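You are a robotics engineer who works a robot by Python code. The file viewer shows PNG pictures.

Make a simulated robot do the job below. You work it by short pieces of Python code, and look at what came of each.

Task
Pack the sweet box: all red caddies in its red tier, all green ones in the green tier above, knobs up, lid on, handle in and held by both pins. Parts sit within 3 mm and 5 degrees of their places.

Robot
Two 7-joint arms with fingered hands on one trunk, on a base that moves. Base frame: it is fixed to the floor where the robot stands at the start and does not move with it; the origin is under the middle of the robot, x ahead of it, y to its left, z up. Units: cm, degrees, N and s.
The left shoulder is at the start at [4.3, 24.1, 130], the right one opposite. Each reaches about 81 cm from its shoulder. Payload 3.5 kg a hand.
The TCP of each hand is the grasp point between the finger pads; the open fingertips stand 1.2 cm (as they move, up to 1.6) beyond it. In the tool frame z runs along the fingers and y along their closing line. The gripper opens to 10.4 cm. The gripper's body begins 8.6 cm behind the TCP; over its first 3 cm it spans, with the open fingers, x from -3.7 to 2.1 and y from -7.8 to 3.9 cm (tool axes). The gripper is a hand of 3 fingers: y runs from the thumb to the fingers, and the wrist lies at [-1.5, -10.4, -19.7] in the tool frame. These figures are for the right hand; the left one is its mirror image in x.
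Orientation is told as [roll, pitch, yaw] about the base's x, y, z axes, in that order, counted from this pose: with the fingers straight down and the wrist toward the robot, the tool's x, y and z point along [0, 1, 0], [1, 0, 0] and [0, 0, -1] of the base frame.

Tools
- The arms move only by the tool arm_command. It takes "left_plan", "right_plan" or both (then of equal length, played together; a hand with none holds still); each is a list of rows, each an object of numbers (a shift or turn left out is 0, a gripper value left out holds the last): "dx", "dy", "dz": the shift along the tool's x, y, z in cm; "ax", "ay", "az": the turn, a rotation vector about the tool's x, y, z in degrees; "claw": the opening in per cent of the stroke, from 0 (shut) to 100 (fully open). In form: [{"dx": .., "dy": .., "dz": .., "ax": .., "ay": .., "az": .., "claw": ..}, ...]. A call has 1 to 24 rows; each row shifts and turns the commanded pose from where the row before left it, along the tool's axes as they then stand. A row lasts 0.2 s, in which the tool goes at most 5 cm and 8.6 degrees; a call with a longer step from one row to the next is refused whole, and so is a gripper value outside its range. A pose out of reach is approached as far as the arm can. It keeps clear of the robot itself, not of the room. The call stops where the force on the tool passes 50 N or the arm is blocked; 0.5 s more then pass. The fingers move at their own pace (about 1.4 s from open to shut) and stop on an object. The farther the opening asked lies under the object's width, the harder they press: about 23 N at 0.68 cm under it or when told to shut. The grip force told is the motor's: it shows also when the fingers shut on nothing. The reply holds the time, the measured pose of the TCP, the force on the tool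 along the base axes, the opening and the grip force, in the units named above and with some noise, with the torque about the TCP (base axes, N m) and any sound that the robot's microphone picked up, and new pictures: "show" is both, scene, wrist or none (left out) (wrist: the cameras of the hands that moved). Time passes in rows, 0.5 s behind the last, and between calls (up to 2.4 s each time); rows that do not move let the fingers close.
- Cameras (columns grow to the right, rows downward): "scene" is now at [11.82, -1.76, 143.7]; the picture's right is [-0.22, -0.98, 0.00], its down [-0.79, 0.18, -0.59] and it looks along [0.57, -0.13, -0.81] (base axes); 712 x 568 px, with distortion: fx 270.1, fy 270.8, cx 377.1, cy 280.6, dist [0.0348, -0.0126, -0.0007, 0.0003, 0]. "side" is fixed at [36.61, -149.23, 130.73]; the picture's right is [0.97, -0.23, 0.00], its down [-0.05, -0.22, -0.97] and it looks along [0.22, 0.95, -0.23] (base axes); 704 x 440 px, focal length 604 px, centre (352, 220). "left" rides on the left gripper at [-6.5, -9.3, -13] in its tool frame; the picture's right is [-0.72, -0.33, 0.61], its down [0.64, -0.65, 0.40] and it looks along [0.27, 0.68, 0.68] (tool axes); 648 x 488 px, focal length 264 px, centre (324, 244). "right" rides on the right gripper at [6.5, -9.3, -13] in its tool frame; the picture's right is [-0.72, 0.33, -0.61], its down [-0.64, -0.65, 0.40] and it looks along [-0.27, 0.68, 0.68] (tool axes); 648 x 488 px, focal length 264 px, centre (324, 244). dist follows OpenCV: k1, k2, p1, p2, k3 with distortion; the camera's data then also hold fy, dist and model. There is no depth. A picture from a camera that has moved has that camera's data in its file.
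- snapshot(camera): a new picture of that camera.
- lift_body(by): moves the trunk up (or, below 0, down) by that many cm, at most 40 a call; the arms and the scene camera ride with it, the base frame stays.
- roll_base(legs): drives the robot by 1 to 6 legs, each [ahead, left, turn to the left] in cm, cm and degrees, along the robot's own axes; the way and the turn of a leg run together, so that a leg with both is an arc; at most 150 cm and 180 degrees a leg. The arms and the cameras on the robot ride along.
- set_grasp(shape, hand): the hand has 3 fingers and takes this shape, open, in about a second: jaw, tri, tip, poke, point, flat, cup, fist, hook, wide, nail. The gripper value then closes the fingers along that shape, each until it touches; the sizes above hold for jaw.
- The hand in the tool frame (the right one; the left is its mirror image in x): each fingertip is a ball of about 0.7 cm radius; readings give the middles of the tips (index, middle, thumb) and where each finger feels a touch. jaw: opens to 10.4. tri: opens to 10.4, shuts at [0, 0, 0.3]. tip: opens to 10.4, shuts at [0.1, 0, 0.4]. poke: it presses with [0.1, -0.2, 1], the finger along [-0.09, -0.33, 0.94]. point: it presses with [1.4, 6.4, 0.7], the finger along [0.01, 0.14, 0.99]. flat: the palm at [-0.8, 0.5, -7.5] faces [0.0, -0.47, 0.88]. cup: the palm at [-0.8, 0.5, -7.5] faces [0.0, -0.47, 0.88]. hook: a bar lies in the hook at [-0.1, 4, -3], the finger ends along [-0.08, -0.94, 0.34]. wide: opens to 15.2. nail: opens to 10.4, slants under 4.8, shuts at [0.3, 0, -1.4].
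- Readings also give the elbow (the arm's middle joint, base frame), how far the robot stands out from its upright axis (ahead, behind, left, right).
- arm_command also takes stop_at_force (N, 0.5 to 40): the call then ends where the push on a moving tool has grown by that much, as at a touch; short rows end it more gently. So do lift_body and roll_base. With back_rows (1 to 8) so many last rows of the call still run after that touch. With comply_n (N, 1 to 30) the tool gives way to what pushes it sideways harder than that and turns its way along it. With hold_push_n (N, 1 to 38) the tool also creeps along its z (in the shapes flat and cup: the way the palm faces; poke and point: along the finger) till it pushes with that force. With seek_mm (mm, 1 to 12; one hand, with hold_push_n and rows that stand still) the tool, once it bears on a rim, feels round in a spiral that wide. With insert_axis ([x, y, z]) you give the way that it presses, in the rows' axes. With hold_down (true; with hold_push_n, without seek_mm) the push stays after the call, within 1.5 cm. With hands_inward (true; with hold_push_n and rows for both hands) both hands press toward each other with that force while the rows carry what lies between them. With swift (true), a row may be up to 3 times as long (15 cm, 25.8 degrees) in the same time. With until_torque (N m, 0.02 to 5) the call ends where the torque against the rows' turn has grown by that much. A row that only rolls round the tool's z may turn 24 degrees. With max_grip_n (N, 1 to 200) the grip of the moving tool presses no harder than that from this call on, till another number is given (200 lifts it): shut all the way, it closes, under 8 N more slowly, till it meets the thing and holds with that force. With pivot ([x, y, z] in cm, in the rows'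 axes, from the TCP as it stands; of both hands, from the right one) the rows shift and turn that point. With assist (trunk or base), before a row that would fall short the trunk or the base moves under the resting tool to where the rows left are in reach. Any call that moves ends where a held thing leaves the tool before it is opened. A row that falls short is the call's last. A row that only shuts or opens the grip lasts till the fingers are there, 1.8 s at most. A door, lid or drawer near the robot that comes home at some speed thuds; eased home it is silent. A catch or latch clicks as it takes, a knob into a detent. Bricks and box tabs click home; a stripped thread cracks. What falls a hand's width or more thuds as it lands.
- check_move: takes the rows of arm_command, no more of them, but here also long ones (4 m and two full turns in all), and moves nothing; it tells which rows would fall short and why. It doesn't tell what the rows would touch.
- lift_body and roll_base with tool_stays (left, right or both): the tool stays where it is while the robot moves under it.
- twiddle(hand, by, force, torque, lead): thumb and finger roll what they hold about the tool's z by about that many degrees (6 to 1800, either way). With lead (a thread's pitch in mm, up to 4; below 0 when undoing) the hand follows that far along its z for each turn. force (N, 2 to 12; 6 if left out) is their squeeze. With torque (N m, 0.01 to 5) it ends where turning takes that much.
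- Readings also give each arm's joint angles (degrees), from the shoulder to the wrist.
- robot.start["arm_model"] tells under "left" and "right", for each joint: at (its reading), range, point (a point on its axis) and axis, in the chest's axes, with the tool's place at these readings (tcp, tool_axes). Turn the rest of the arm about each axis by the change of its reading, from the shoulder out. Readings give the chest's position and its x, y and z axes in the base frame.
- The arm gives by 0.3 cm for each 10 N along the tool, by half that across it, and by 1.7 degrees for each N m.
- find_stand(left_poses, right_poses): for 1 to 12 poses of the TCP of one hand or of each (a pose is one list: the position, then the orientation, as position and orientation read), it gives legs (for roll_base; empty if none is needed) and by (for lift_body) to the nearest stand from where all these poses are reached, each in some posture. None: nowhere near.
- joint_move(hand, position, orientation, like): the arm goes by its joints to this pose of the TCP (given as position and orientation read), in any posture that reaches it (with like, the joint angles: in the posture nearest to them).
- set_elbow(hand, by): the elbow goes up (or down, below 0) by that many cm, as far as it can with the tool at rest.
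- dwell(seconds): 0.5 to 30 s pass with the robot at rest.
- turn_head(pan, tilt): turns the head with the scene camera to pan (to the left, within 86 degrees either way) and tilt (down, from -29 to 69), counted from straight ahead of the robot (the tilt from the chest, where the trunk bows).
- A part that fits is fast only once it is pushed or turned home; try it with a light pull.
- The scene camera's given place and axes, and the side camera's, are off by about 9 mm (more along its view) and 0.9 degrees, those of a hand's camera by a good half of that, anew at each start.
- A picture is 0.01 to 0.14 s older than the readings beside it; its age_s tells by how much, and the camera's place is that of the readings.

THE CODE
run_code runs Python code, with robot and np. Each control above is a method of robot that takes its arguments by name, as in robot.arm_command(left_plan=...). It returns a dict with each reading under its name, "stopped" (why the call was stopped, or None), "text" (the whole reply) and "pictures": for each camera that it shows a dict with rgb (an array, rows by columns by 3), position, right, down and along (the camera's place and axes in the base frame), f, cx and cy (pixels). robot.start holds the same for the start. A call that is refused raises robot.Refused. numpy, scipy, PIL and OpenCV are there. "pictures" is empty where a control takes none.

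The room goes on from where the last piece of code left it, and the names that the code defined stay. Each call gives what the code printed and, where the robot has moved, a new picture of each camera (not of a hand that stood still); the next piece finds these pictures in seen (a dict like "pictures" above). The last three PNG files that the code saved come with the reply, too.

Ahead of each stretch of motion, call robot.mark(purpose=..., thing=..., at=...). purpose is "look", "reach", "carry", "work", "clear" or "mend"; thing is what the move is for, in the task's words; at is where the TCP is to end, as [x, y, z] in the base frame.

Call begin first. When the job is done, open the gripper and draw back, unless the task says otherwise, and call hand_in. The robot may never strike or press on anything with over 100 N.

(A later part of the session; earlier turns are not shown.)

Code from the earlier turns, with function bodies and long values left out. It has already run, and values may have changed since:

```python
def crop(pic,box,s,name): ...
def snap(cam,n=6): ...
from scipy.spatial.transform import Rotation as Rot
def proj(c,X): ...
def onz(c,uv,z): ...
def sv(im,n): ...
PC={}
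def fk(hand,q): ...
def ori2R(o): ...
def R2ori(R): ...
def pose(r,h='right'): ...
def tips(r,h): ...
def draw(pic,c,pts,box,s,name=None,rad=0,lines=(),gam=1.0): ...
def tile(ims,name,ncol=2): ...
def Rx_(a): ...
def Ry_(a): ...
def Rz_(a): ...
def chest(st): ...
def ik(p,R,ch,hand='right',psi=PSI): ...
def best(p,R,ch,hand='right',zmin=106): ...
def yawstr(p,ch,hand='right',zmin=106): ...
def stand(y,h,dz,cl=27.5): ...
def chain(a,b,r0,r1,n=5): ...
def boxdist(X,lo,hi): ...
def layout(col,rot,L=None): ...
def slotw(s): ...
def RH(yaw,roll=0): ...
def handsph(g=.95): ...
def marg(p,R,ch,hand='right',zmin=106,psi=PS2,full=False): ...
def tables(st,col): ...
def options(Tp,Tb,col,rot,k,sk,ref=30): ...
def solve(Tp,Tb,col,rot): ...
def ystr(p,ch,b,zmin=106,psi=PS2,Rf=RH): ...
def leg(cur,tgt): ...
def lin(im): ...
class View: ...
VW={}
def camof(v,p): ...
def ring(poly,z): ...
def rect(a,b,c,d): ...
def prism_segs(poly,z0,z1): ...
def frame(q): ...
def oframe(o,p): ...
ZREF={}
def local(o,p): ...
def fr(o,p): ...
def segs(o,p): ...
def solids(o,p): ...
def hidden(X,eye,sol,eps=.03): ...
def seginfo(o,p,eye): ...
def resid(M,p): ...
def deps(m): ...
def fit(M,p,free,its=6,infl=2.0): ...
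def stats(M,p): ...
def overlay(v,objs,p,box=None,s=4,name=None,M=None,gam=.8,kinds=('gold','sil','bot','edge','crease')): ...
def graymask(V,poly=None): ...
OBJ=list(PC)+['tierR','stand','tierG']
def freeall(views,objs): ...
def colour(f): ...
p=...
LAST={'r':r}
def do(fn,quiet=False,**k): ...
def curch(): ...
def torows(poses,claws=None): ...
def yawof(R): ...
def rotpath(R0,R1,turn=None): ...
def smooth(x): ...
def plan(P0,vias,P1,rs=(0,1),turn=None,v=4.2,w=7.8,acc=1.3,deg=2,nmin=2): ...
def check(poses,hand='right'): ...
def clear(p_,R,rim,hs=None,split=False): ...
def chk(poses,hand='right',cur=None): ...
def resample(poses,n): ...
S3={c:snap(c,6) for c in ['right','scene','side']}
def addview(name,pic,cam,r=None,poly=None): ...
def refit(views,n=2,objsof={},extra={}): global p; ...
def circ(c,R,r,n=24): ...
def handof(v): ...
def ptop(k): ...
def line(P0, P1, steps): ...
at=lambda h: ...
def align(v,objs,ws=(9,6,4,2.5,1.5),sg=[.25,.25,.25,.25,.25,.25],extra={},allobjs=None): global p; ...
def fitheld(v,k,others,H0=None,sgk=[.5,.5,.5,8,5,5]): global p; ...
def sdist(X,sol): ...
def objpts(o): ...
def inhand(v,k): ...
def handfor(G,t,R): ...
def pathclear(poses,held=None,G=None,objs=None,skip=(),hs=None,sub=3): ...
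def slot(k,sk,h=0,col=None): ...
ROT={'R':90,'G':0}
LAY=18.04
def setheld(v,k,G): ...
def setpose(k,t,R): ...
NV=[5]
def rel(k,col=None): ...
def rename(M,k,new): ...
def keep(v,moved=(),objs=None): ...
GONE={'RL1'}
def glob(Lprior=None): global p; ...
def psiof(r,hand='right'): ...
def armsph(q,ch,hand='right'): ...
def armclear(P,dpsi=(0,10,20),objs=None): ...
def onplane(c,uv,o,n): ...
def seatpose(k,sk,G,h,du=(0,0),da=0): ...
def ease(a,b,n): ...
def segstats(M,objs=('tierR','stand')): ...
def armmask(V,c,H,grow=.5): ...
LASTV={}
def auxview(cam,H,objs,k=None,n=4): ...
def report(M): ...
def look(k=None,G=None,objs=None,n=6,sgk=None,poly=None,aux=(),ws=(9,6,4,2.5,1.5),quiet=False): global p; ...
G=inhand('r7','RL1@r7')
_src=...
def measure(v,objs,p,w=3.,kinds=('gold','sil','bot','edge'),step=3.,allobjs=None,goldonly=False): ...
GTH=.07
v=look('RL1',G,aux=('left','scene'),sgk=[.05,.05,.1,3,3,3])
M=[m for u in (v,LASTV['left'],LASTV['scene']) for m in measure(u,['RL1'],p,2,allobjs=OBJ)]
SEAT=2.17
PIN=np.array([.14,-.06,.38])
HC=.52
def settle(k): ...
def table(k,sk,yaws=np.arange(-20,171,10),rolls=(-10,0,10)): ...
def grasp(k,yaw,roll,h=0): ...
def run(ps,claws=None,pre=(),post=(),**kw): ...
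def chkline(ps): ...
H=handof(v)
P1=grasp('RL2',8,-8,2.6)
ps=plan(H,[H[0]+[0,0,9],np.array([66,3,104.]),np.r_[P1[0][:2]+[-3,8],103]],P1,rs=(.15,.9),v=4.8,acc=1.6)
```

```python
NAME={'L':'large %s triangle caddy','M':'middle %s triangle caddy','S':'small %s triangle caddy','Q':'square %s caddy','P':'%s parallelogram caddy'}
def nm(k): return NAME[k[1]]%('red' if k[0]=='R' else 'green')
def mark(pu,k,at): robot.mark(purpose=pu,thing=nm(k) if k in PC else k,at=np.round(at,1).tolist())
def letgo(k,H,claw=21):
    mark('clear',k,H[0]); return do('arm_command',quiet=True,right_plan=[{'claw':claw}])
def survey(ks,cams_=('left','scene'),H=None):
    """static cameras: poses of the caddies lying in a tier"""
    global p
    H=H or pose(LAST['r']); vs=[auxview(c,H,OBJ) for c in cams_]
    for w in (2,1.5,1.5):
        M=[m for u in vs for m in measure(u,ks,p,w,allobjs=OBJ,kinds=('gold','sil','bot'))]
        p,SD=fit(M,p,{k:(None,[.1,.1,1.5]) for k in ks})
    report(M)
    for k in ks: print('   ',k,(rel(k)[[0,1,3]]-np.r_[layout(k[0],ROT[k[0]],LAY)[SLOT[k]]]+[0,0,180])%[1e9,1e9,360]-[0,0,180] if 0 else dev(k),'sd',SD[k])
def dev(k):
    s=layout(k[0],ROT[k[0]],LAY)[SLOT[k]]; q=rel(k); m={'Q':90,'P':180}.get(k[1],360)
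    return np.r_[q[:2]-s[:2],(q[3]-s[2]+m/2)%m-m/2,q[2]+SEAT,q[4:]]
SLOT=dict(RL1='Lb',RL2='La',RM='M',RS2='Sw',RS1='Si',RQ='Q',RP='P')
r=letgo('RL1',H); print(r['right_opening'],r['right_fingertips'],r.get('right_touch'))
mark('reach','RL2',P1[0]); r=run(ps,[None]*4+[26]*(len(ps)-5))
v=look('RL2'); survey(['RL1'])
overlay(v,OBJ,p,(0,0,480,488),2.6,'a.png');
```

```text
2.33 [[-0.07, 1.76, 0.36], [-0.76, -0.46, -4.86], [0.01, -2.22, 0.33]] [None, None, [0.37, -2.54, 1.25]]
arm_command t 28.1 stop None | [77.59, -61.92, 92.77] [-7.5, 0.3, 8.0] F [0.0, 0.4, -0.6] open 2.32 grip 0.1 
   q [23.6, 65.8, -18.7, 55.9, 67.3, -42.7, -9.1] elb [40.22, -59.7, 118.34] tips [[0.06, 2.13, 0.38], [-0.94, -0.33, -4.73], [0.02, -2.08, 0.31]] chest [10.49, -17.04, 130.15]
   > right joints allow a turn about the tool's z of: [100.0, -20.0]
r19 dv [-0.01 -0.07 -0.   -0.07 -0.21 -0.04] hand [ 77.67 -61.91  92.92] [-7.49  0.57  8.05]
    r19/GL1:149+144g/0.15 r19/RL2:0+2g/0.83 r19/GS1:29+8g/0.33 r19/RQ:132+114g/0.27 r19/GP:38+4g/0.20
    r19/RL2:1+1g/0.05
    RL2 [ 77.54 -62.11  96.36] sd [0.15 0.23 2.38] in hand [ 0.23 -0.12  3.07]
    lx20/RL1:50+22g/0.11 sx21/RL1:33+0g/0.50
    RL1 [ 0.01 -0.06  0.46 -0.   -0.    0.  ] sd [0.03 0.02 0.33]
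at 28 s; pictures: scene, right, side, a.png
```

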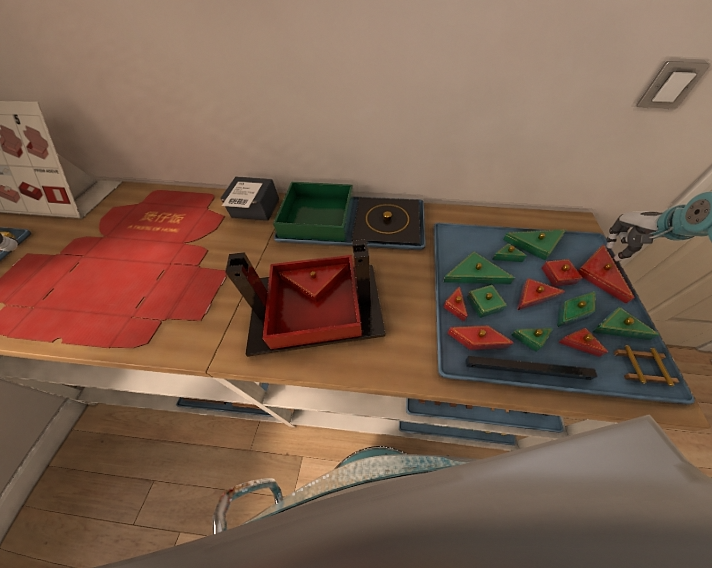

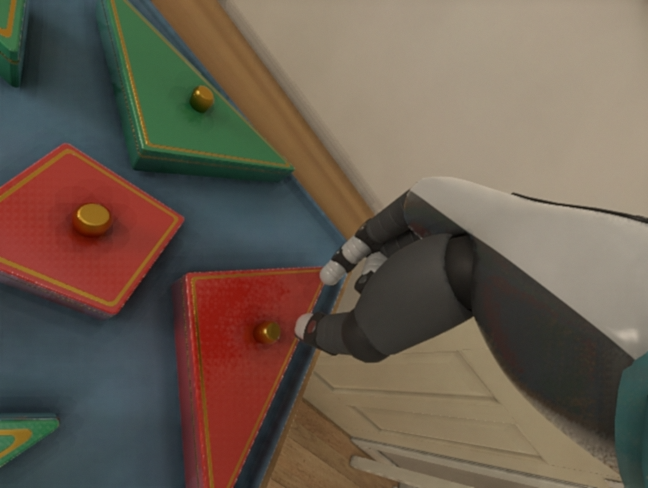

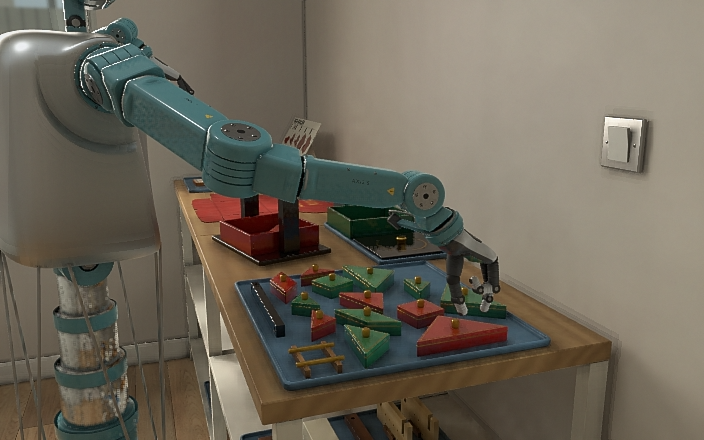

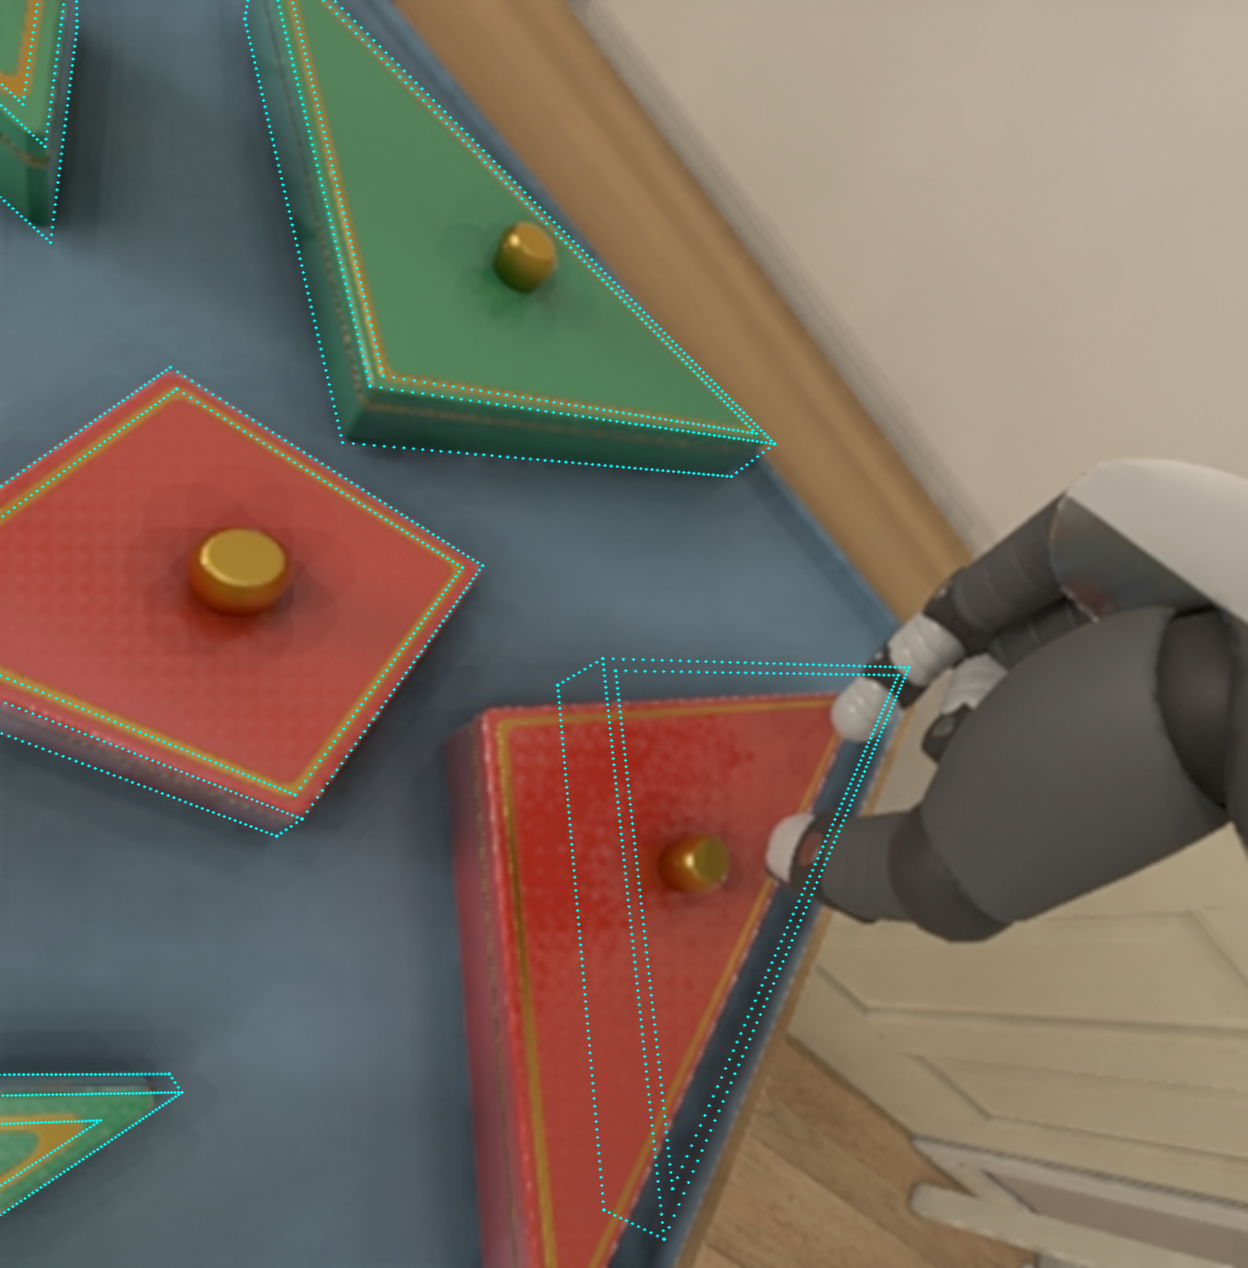

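```python
c=camof(v,p); kt=onz(c,np.array([711,858])/2.6,p['ztray'][0]+1.3); ap=onz(c,np.array([502,724])/2.6,p['ztray'][0]); d=ap-kt
p['RL2']=np.r_[kt[:2],np.degrees(np.arctan2(d[1],d[0]))]; print(p['RL2'],p['RL2@0']); GONE.add('RL2')
def refine(v,ks,ws=(6,4,2.5,1.5,1.5),sg=[.15,.15,2],vsg=[.15]*6):
    global p
    mu={k:p[k].copy() for k in ks}
    for w in ws:
        M=measure(v,OBJ,p,w,goldonly=w>2); p,SD=fit(M,p,{'v_'+v:(np.zeros(6),vsg),**{k:(mu[k],sg) for k in ks}})
    report(M)
refine(v,['RL2','GS1','GP','RQ','GL1']); print(p['RL2'],inhand(v,'RL2')[0],p['v_'+v])
for k in ['GS1','GP','RQ','GL1']: print(k,p[k]-p[k+'@0'])
sd_=snap('side',4); a=np.abs(sd_['rgb'].astype(int)-S3['side']['rgb']).sum(-1); sv(np.clip(a*3,0,255).astype(np.uint8)[200:420,200:620].repeat(3,0).repeat(3,1),'b.png')
overlay(v,OBJ,p,(0,0,480,488),2.2,'a.png');
```

```text
[ 74.81 -61.27  98.72] [ 77.59 -62.07  96.18]
    r19/GL1:149+144g/0.13 r19/RL2:159+154g/0.12 r19/GS1:28+8g/0.27 r19/RQ:134+114g/0.16 r19/GP:39+5g/0.26
[ 74.72 -61.3   97.81] [ 1.43 -2.8   2.95] [-0.   -0.06 -0.   -0.05 -0.16 -0.02]
GS1 [ 0.02  0.02 -0.22]
GP [ 0.   -0.01  0.08]
RQ [ 0.01 -0.01 -0.29]
GL1 [ 0.03 -0.02  0.13]
at 28 s; pictures: b.png, a.png
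```

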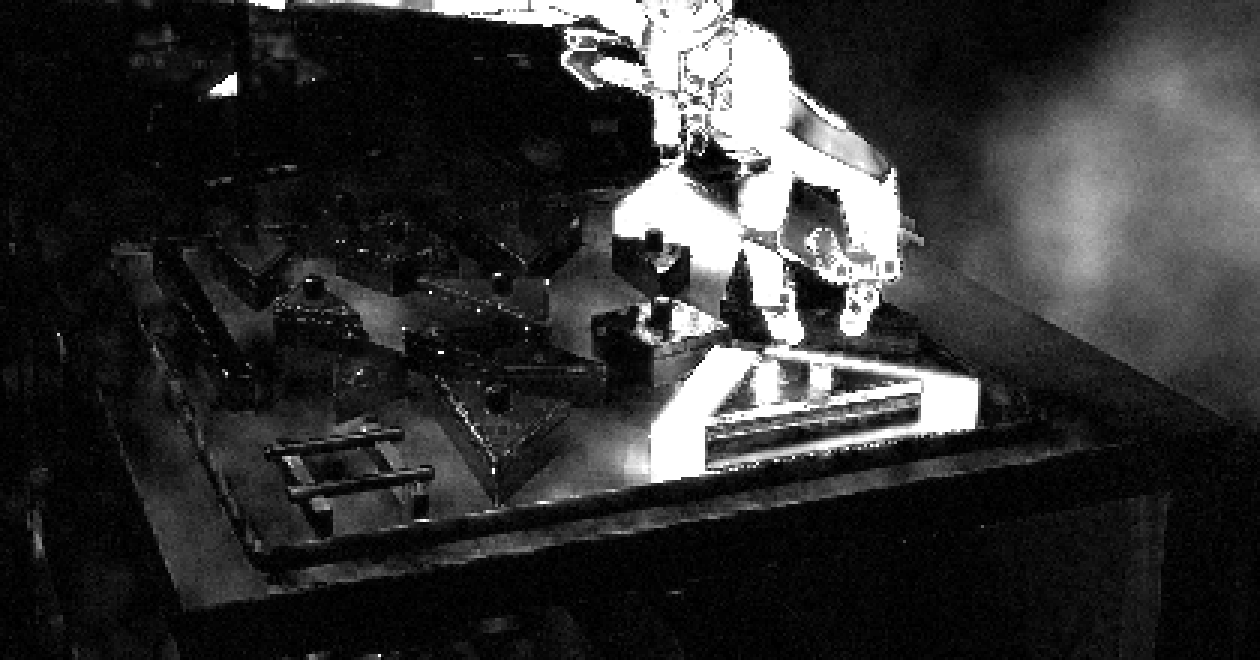

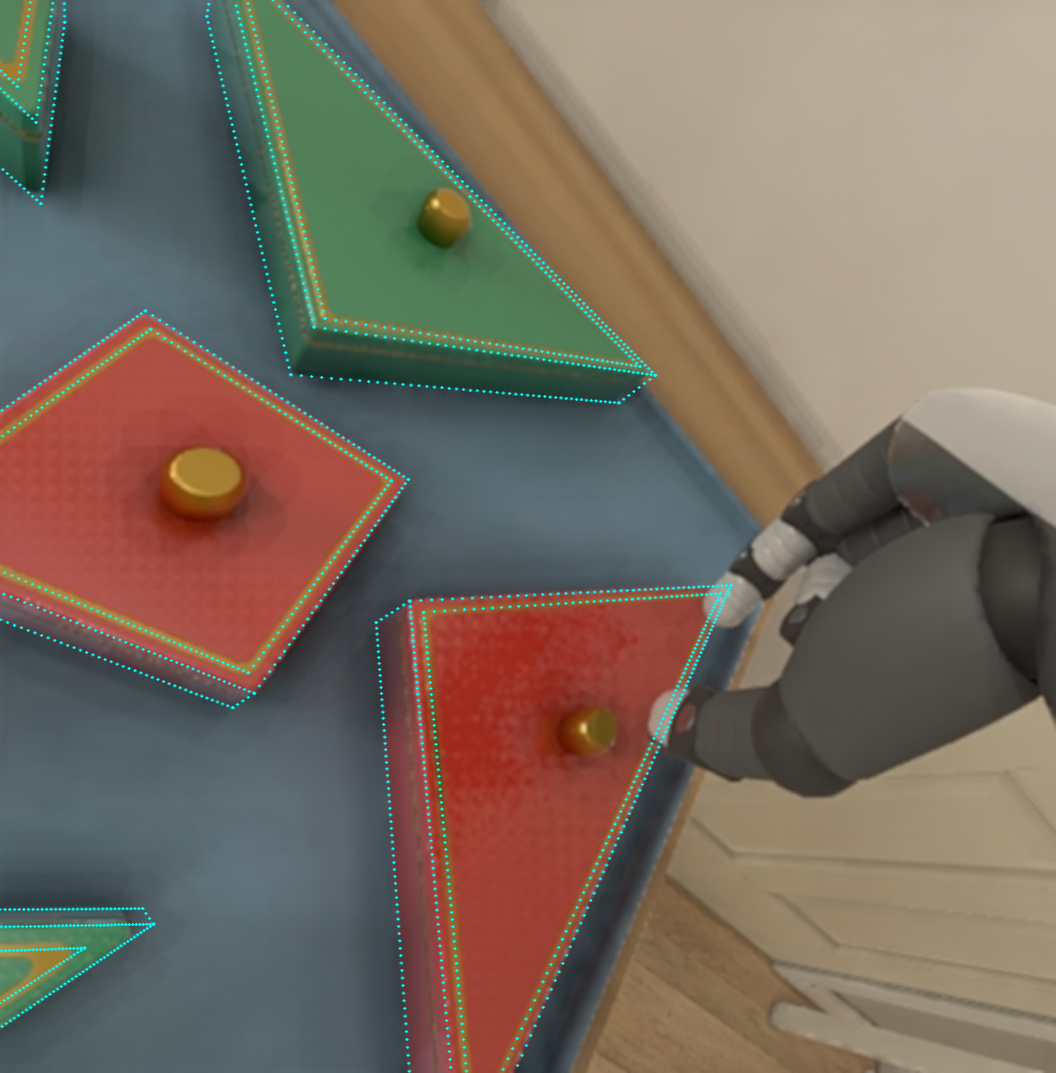

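```python
def descend(k,v,yaw,roll):
    H=handof(v); P1=grasp(k,yaw,roll); far=np.linalg.norm((H[0]-P1[0])[:2])>.6
    ps=plan(H,[np.r_[P1[0][:2],H[0][2]-.1],P1[0]+[0,0,1.7]] if far else [P1[0]+[0,0,1.9]],P1,rs=(0,.5),v=1.2,acc=.5)
    mark('reach',k,P1[0]); r=run(ps,stop_at_force=4)
    v=look(k,quiet=True); e=handof(v)[1].T@(ptop(k)+[0,0,HC]-handof(v)[0])-PIN; print('   pinch error (tool axes)',e)
    return v,e
def close(k,v,e,force=10):
    """close the pinch, taking up what error is left"""
    row=[{'dx':float(e[0]),'dy':float(e[1]),'dz':float(e[2])}] if np.abs(e).max()>.13 else []
    r=do('arm_command',right_plan=row+[{'claw':0}],max_grip_n=force); GONE.add(k)
    NV[0]+=1; v='r%d'%NV[0]; addview(v,snap('right',6),'right',LAST['r']); setpose(k,*fr(k,p)[::-1])
    M,SD=align(v,OBJ,ws=(6,4,2.5,1.5),extra={k:(p[k].copy(),[.15,.15,.03,3,1,1])}); report(M); G=inhand(v,k); print('   ',p[k],'in hand',G[0])
    return v,G
v,e=descend('RL2',v,7,-8)
if np.abs(e).max()<.3: v,G=close('RL2',v,e)
```

```text
arm_command t 30.6 stop None | [74.74, -61.45, 90.74] [-8.3, 0.0, 7.2] F [-0.2, -0.9, -0.6] open 2.32 grip 0.0 
   q [10.3, 69.7, -17.0, 65.8, 64.0, -36.4, 3.7] elb [37.59, -61.71, 119.15] tips [[0.06, 2.13, 0.38], [-0.94, -0.33, -4.73], [0.02, -2.08, 0.31]] chest [10.48, -17.04, 130.15]
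   > right joints allow a turn about the tool's z of: [110.0, 0.0]
r22 dv [-0.1  -0.06  0.08 -0.11 -0.16  0.03] hand [ 74.86 -61.46  90.85] [-8.14 -0.    7.09]
    r22/RL2:138+123g/0.10
    RL2 [ 74.72 -61.3   97.86] sd [0.01 0.01 0.07] in hand [ 0.32 -0.12  0.97]
   pinch error (tool axes) [ 0.11 -0.06  0.08]
arm_command t 32.0 stop None | [74.75, -61.47, 90.74] [-8.3, 0.0, 7.1] F [-0.02, -0.12, -0.07] open 0.65 grip 10.2 
   q [10.3, 69.7, -17.0, 65.8, 64.0, -36.4, 3.8] elb [37.77, -61.96, 119.12] tips [[0.06, 1.1, 0.46], [-0.91, -0.29, -5.17], [0.03, -1.17, 0.3]] chest [10.49, -17.04, 130.15]
   > right_touch: [[0.08, 0.59, 0.34], -, [0.06, -0.76, 0.38]]
   > right joints allow a turn about the tool's z of: [110.0, 0.0]
    r23/GL1:108+96g/0.11 r23/RL2:139+129g/0.11 r23/GS1:40+0g/0.12 r23/RQ:159+118g/0.09 r23/GP:105+81g/0.25
    [ 74.77 -61.22  89.83  98.22  -0.39  -0.01] in hand [ 0.41 -0.05  0.97]
at 32 s; pictures: scene, right, side
```

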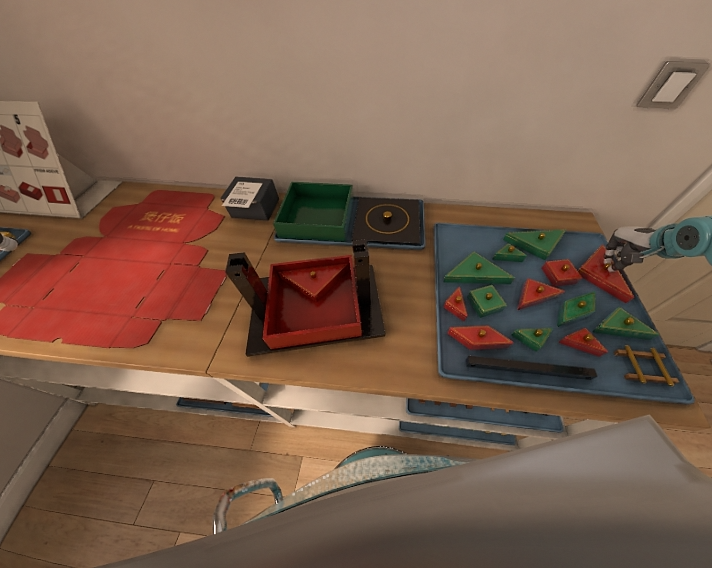

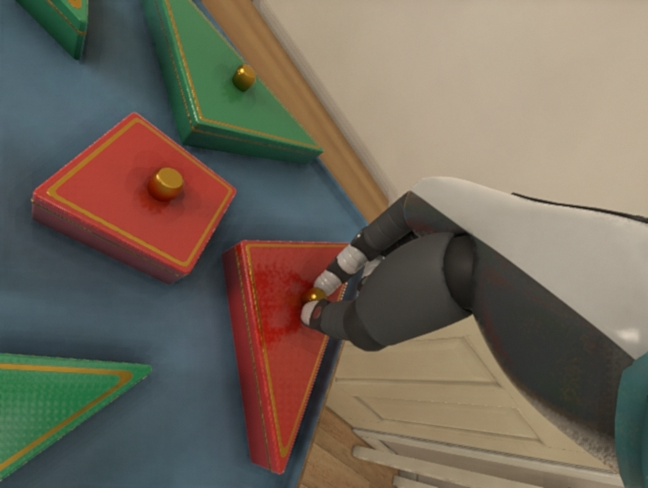

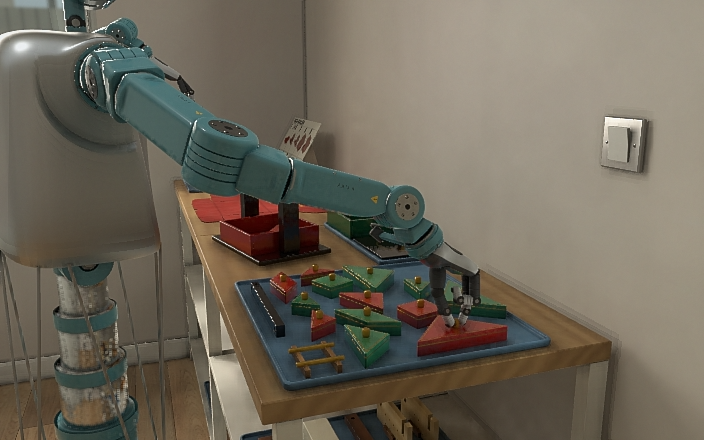

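```python
PIN=np.array([.08,-.06,.38])
v=look('RL2',G,sgk=[.1,.1,.1,3,3,3]); G=inhand(v,'RL2')
crop(VW[v].pic,(280,250,360,340),8,'a.png')
def hoverpose(k,G,dz=1.0,du=(0,0)): return seatpose(k,SLOT[k],G,SEAT+2.56+dz,du)
H=handof(v); P1=hoverpose('RL2',G,1.0,(-.3,.6)); print(P1[0],R2ori(P1[1]))
Rt,tt=fr('tierR',p); B=lambda u,v_,z:np.r_[(tt+Rt@[u,v_,0])[:2],z]
ps=plan(H,[H[0]+[0,0,12],B(9,-26,114),B(1,-4,114),P1[0]+[0,0,6]],P1,rs=(.1,.7),v=4.4,acc=1.1); print(len(ps)); pathclear(ps,'RL2',G); chkline(ps)
ps2=plan(H,[H[0]+[0,0,11],B(17,-18,102),B(12,-3,102),P1[0]+Rt@[2,1,2]],P1,rs=(.1,.7),v=4.4,acc=1.1); print(len(ps2)); pathclear(ps2,'RL2',G); chkline(ps2)
```

```text
r24 dv [-0.1  -0.07  0.09 -0.09 -0.18  0.04] hand [ 74.86 -61.48  90.85] [-8.15  0.01  7.09]
    r24/GL1:106+96g/0.10 r24/GS1:40+0g/0.11 r24/RQ:160+118g/0.09 r24/GP:104+81g/0.25
    r24/RL2:137+125g/0.13
    RL2 [ 74.78 -61.22  89.82  98.18  -0.47   0.01] sd [0.02 0.01 0.02 0.21 0.36 0.22] in hand [ 0.41 -0.05  0.98]
[52.11  1.42 97.97] [-7.68 -0.06 19.89]
26
  hand: 2.0 2.0 2.4 4.7 6.4 9.3 11.5 13.2 14.6 15.8 16.8 15.3 15.3 13.3 10.4 7.1 7.1 7.2 6.5 4.3 3.3 2.2 2.0 2.0 2.0 min GP
  held: 1.6 1.4 1.1 2.1 3.8 6.7 8.9 10.7 12.1 13.2 14.2 15.2 14.8 10.5 6.1 4.3 4.5 4.7 4.0 2.4 2.2 1.9 1.8 1.5 1.0 min tierR
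  reach: every row is in reach
26
  hand: 2.0 2.0 2.4 4.3 5.2 7.0 8.1 8.8 9.3 9.5 9.6 9.6 9.4 6.3 6.3 6.0 6.0 6.0 6.0 5.1 4.2 3.4 2.6 2.2 2.0 min GP
  held: 1.6 1.3 0.9 1.7 2.6 4.4 5.6 6.3 6.7 6.9 7.0 7.0 7.1 7.1 7.2 5.0 5.0 4.0 2.6 1.5 2.6 3.0 2.2 1.3 1.0 min RQ
  reach: every row is in reach
at 32 s; pictures: scene, side, a.png
```

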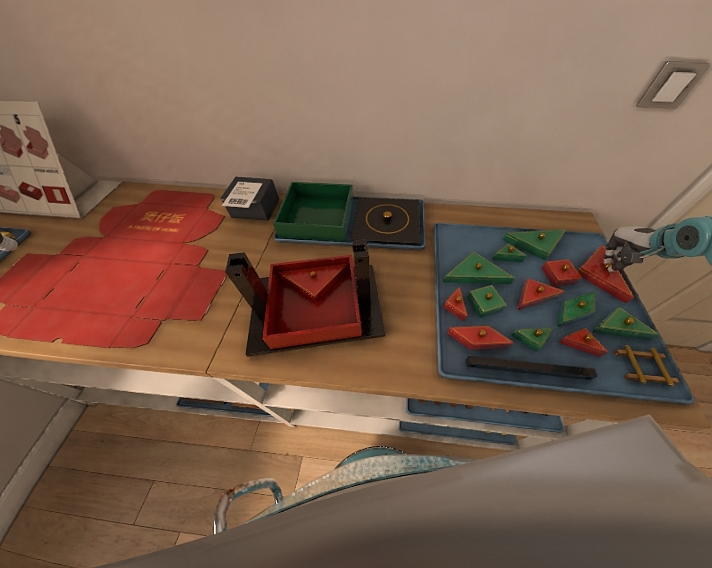

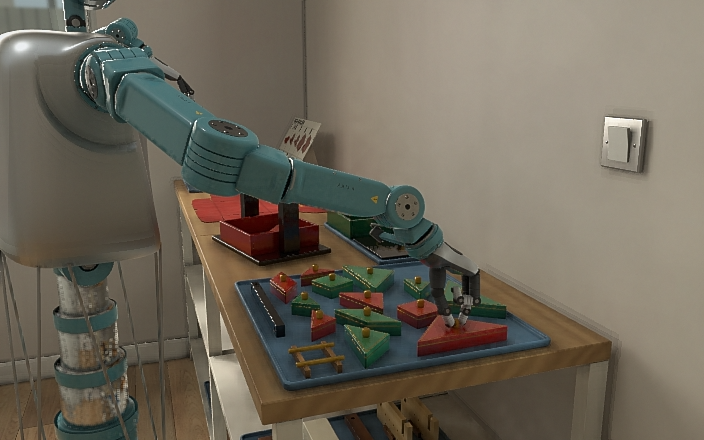

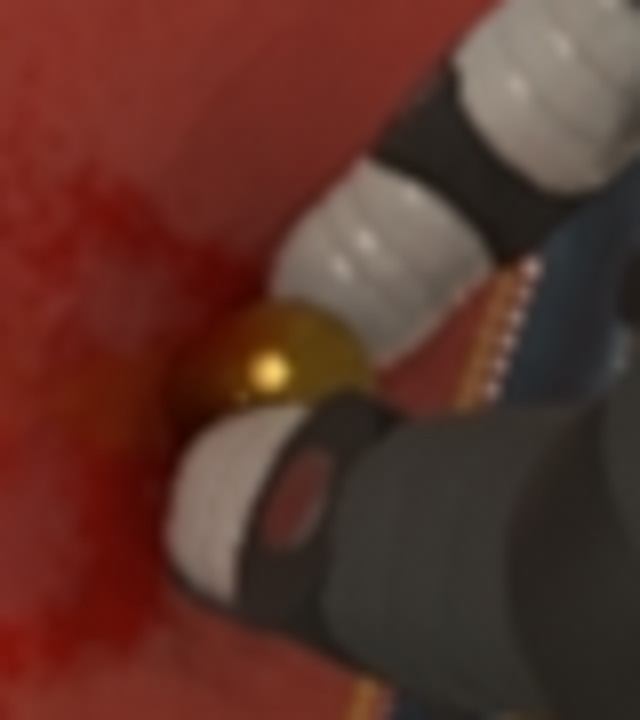

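```python
def same(G,G2):
    d=np.linalg.norm(G[0]-G2[0]); a=np.degrees(Rot.from_matrix(G[1].T@G2[1]).magnitude()); print('   change in hand: %.2f cm %.1f deg'%(d,a)); return d<.25 and a<5
mark('carry','RL2',P1[0])
r=run(plan(H,[],(H[0]+[0,0,4.8],H[1]),acc=1.0))
v=look('RL2',G,sgk=[.1,.1,.1,3,3,3],quiet=True); G2=inhand(v,'RL2')
if same(G,G2):
    G=G2; H=handof(v); P1=hoverpose('RL2',G,1.0,(-.2,.6))
    ps=plan(H,[H[0]+[-1,7,6],B(18.5,-16,102),B(13,-1.5,102),P1[0]+Rt@[2,1.5,2]],P1,rs=(.1,.7),v=4.4,acc=1.1); print(len(ps)); pathclear(ps,'RL2',G)
    r=run(ps); v=look('RL2',G,aux=('left',)); print(dev('RL2')); G=inhand(v,'RL2')
    overlay(v,OBJ,p,(0,0,480,488),2.6,'a.png');
```

```text
arm_command t 33.5 stop None | [74.68, -61.56, 95.5] [-8.3, 0.0, 7.1] F [-0.3, -0.4, -0.3] open 0.69 grip 10.0 
   q [5.8, 77.1, -13.9, 72.5, 67.4, -38.8, 8.1] elb [37.21, -63.61, 122.44] tips [[0.06, 0.98, 0.42], [-0.73, -0.3, -5.94], [0.03, -1.17, 0.3]] chest [10.51, -17.04, 130.15]
   > right_touch: [[0.24, 0.65, 0.41], -, [0.16, -0.65, 0.52]]
   > right joints allow a turn about the tool's z of: [120.0, -50.0]
r25 dv [ 0.04  0.05  0.08 -0.06 -0.25 -0.08] hand [ 74.82 -61.56  95.54] [-8.11  0.01  7.04]
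    r25/RL2:142+135g/0.11
    RL2 [ 74.89 -61.25  94.4   96.69   0.48 -12.32] sd [0.02 0.01 0.02 0.2  0.42 0.24] in hand [0.46 0.11 1.09]
   change in hand: 0.20 cm 12.5 deg
at 34 s; pictures: scene, right, side
```

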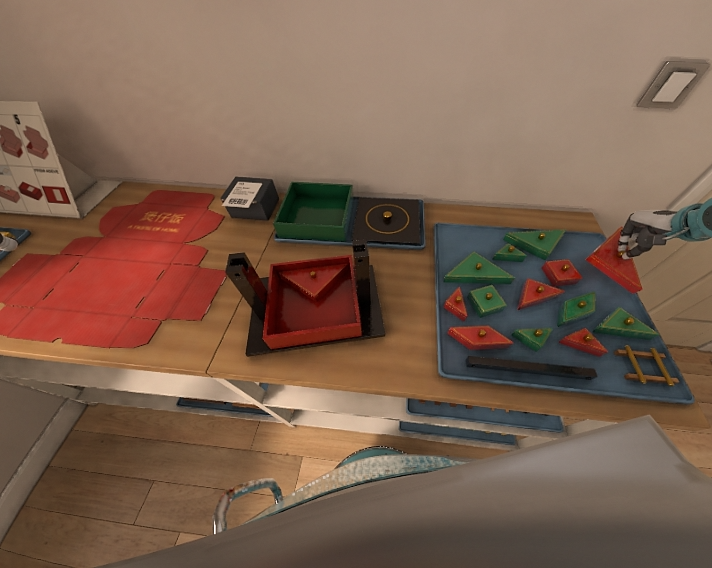

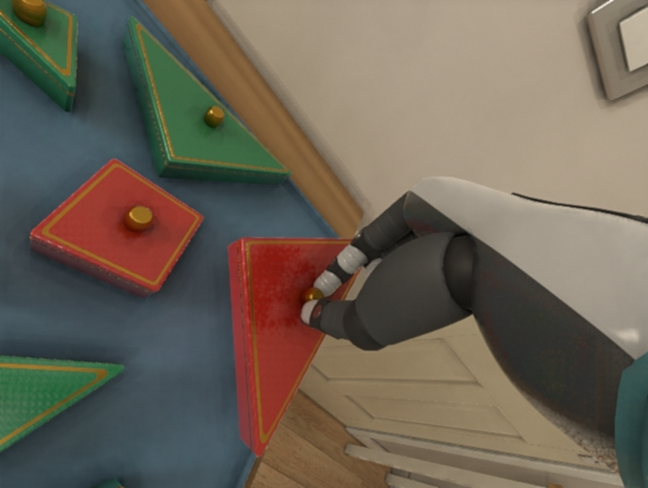

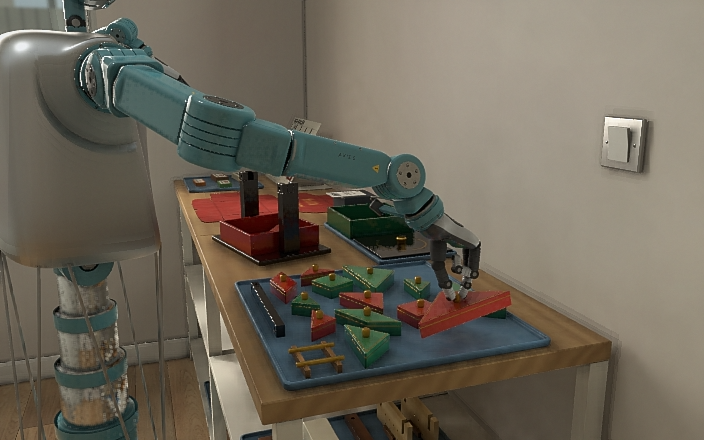

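```python
H=handof(v); Hg=handof('r24'); G0=G
mark('mend','RL2',Hg[0])
tgt=(Hg[0]+[0,0,0.05],Hg[1])
ps=[H]+line(H,tgt,[.1,.3,.5,.62,.72,.81,.89,.95,1])
r=run(ps,stop_at_force=5)
v=look('RL2',G0,sgk=[.2,.2,.2,4,6,6],quiet=True)
```

```text
arm_command t 36.2 stop stopped in row 9 (right hand): the force on the tool changed by as much as was asked; the commanded pose now lies on the row's line, as far along as the tool got | [74.93, -61.38, 91.65] [-8.3, 0.0, 7.1] F [-0.6, -0.1, 1.6] open 0.05 grip 9.5 
   q [9.9, 70.6, -16.2, 66.9, 64.2, -37.2, 4.3] elb [37.45, -61.9, 119.41] tips [[0.06, 0.88, 0.49], [-0.92, -0.35, -4.76], [0.03, -0.6, 0.31]] chest [10.46, -17.02, 130.18]
   > right_touch: [-, -, [0.12, -0.46, 0.9]]
   > right joints allow a turn about the tool's z of: [110.0, 0.0]
   > stopped in row 9 (right hand): the force on the tool changed by as much as was asked; the commanded pose now lies on the row's line, as far along as the tool got
r26 dv [-0.02  0.08 -0.01 -0.03 -0.22  0.03] hand [ 74.91 -61.46  91.7 ] [-8.19 -0.03  7.07]
    r26/RL2:50+26g/0.11
    RL2 [ 74.69 -61.31  90.72  97.5   -2.62   1.16] sd [0.06 0.09 0.07 0.57 2.67 0.88] in hand [ 0.31 -0.2   0.94]
at 36 s; pictures: scene, right, side
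```

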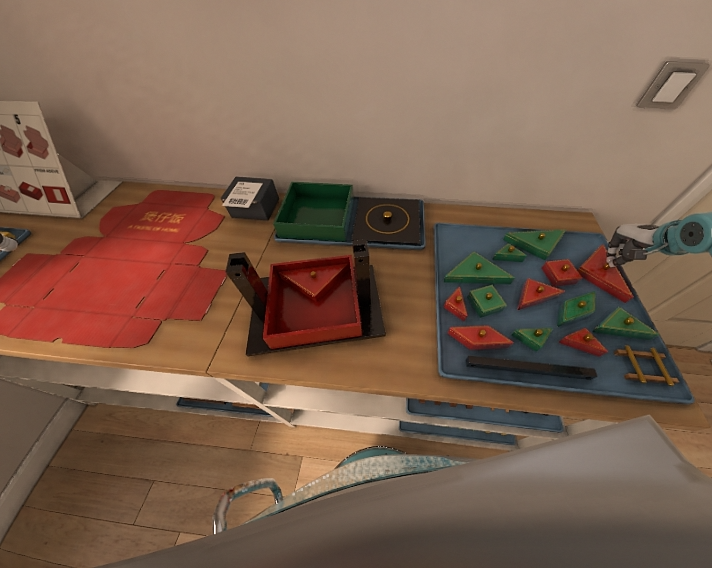

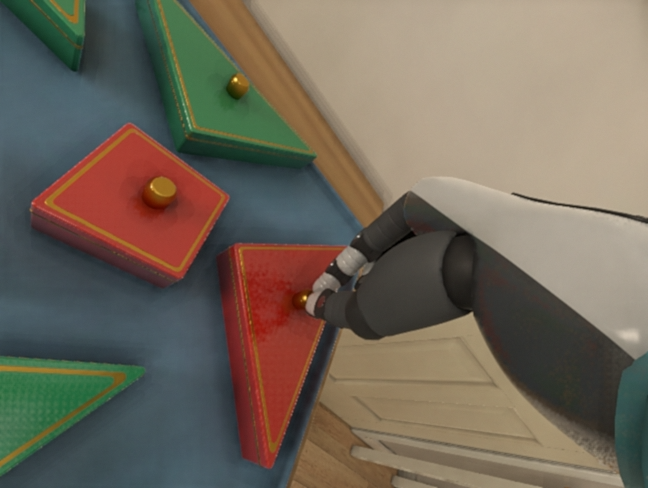

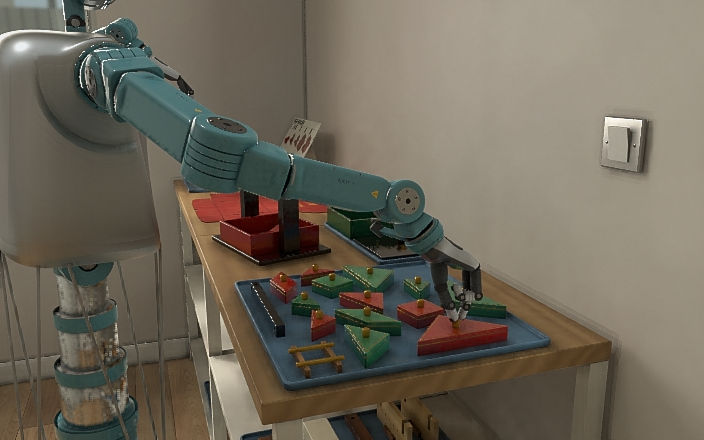

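```python
HC=.33; PIN=np.array([.11,-.06,.38])
p['RL2']=np.array([74.72,-61.3,97.9]); H=handof(v)
mark('mend','RL2',grasp('RL2',7,-8)[0])
up=H[1].T@[0,0,.35]
r=do('arm_command',right_plan=[dict(dx=up[0],dy=up[1],dz=up[2]),{'claw':26}])
v=look('RL2',quiet=True,sgk=[.5,.5,5]); overlay(v,OBJ,p,(180,200,400,488),4,'a.png');
```

```text
arm_command t 37.5 stop None | [74.82, -61.44, 91.85] [-8.3, 0.0, 7.2] F [0.4, -0.5, 0.1] open 2.62 grip 0.0 
   q [9.1, 71.3, -15.9, 67.7, 64.3, -37.2, 5.0] elb [37.46, -62.16, 119.83] tips [[-0.02, 2.02, 0.35], [-0.82, -0.4, -4.65], [-0.02, -2.13, 0.23]] chest [10.51, -17.05, 130.18]
   > right joints allow a turn about the tool's z of: [110.0, 0.0]
r27 dv [-0.05  0.06 -0.02 -0.07 -0.28  0.02] hand [ 74.85 -61.46  91.97] [-8.11 -0.01  7.08]
    r27/RL2:137+120g/0.10
    RL2 [ 74.84 -61.16  97.76] sd [0.01 0.01 0.07] in hand [0.6  0.03 2.06]
at 38 s; pictures: scene, right, side, a.png
```

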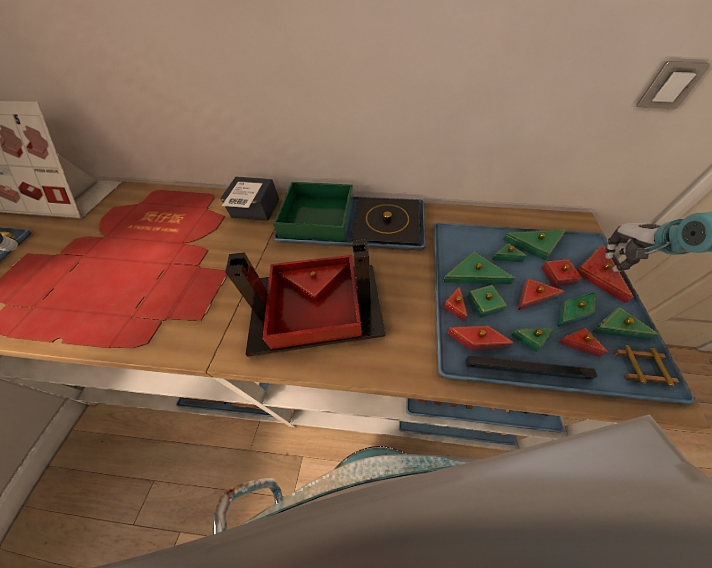

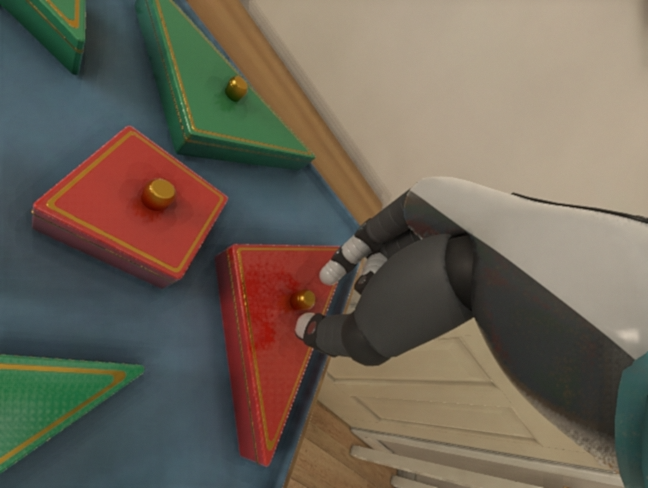

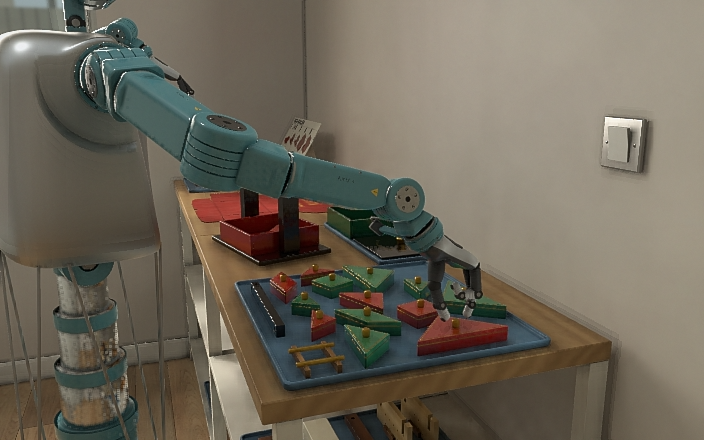

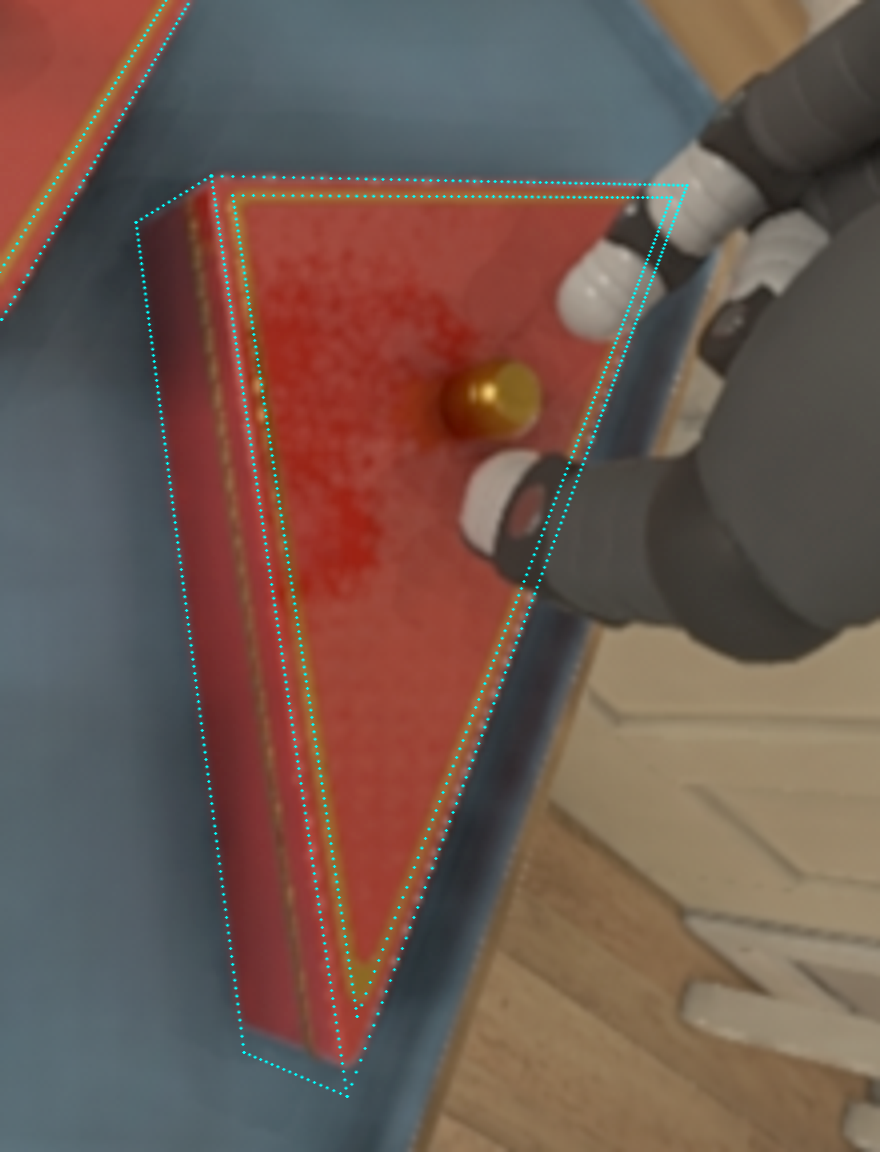

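```python
PIN=np.array([.07,-.06,.38])
def descend(k,v,yaw,roll,pu='reach'):
    H=handof(v); P1=grasp(k,yaw,roll); dxy=np.linalg.norm((H[0]-P1[0])[:2]); h=H[0][2]-P1[0][2]
    vias=[np.r_[P1[0][:2],H[0][2]-.1],P1[0]+[0,0,.6*h]] if dxy>.6 else [P1[0]+[0,0,.75*h]]
    ps=plan(H,vias,(P1[0]+[0,0,.25],P1[1]),rs=(0,.5),v=1.2,acc=.5)+[(P1[0]+[0,0,.1],P1[1]),P1]
    mark(pu,k,P1[0]); r=run(ps,stop_at_force=3)
    v=look(k,quiet=True); e=handof(v)[1].T@(ptop(k)+[0,0,HC]-handof(v)[0])-PIN; print('   pinch error (tool axes)',e)
    return v,e
def close(k,v,e,force=10):
    e=np.array(e); e[1]*=.5
    if e[2]<0: e[2]=min(0,e[2]+.08)
    row=[{'dx':float(e[0]),'dy':float(e[1]),'dz':float(e[2])}] if (abs(e[0])>.09 or abs(e[1])>.12 or abs(e[2])>.08) else []
    r=do('arm_command',right_plan=row+[{'claw':0}],max_grip_n=force); GONE.add(k)
    NV[0]+=1; v='r%d'%NV[0]; addview(v,snap('right',6),'right',LAST['r']); setpose(k,*fr(k,p)[::-1])
    M,SD=align(v,OBJ,ws=(6,4,2.5,1.5),extra={k:(p[k].copy(),[.15,.15,.03,3,1,1])}); report(M); G=inhand(v,k); print('   ',p[k],'in hand',G[0])
    return v,G
v,e=descend('RL2',v,7,-8,'mend')
if np.abs(e).max()<.3: v,G=close('RL2',v,e)
```

```text
arm_command t 38.9 stop None | [74.79, -61.14, 90.38] [-8.3, 0.0, 7.1] F [0.0, 0.8, 0.4] open 2.66 grip 0.1 
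   q [10.8, 68.9, -16.9, 65.8, 62.8, -36.7, 4.1] elb [37.6, -61.6, 118.73] tips [[-0.02, 2.02, 0.35], [-0.82, -0.4, -4.65], [-0.02, -2.13, 0.23]] chest [10.51, -17.05, 130.18]
   > right joints allow a turn about the tool's z of: [110.0, 0.0]
r28 dv [ 0.02  0.01  0.04 -0.12 -0.25 -0.01] hand [ 74.96 -61.12  90.62] [-8.1  -0.02  7.08]
    r28/RL2:138+121g/0.12
    RL2 [ 74.84 -61.16  97.83] sd [0.01 0.01 0.07] in hand [ 0.09 -0.12  0.77]
   pinch error (tool axes) [-0.03 -0.06  0.06]
arm_command t 40.5 stop None | [74.77, -61.16, 90.35] [-8.3, 0.0, 7.1] F [0.16, 0.09, 0.24] open 1.01 grip 10.1 
   q [10.8, 68.9, -16.9, 65.8, 62.8, -36.6, 4.1] elb [37.6, -61.6, 118.73] tips [[0.09, 0.93, 0.4], [-0.89, -0.4, -5.2], [-0.07, -1.39, 0.29]] chest [10.51, -17.05, 130.18]
   > right_touch: [[0.03, 0.52, 0.45], -, [-0.08, -0.84, 0.14]]
   > right joints allow a turn about the tool's z of: [110.0, 0.0]
    r29/GL1:108+95g/0.11 r29/RL2:140+127g/0.11 r29/GS1:43+0g/0.08 r29/RQ:161+118g/0.10 r29/GP:98+88g/0.26
    [ 74.73 -61.18  89.83  98.03  -0.47  -0.04] in hand [ 0.09 -0.22  0.75]
at 40 s; pictures: scene, right, side
```

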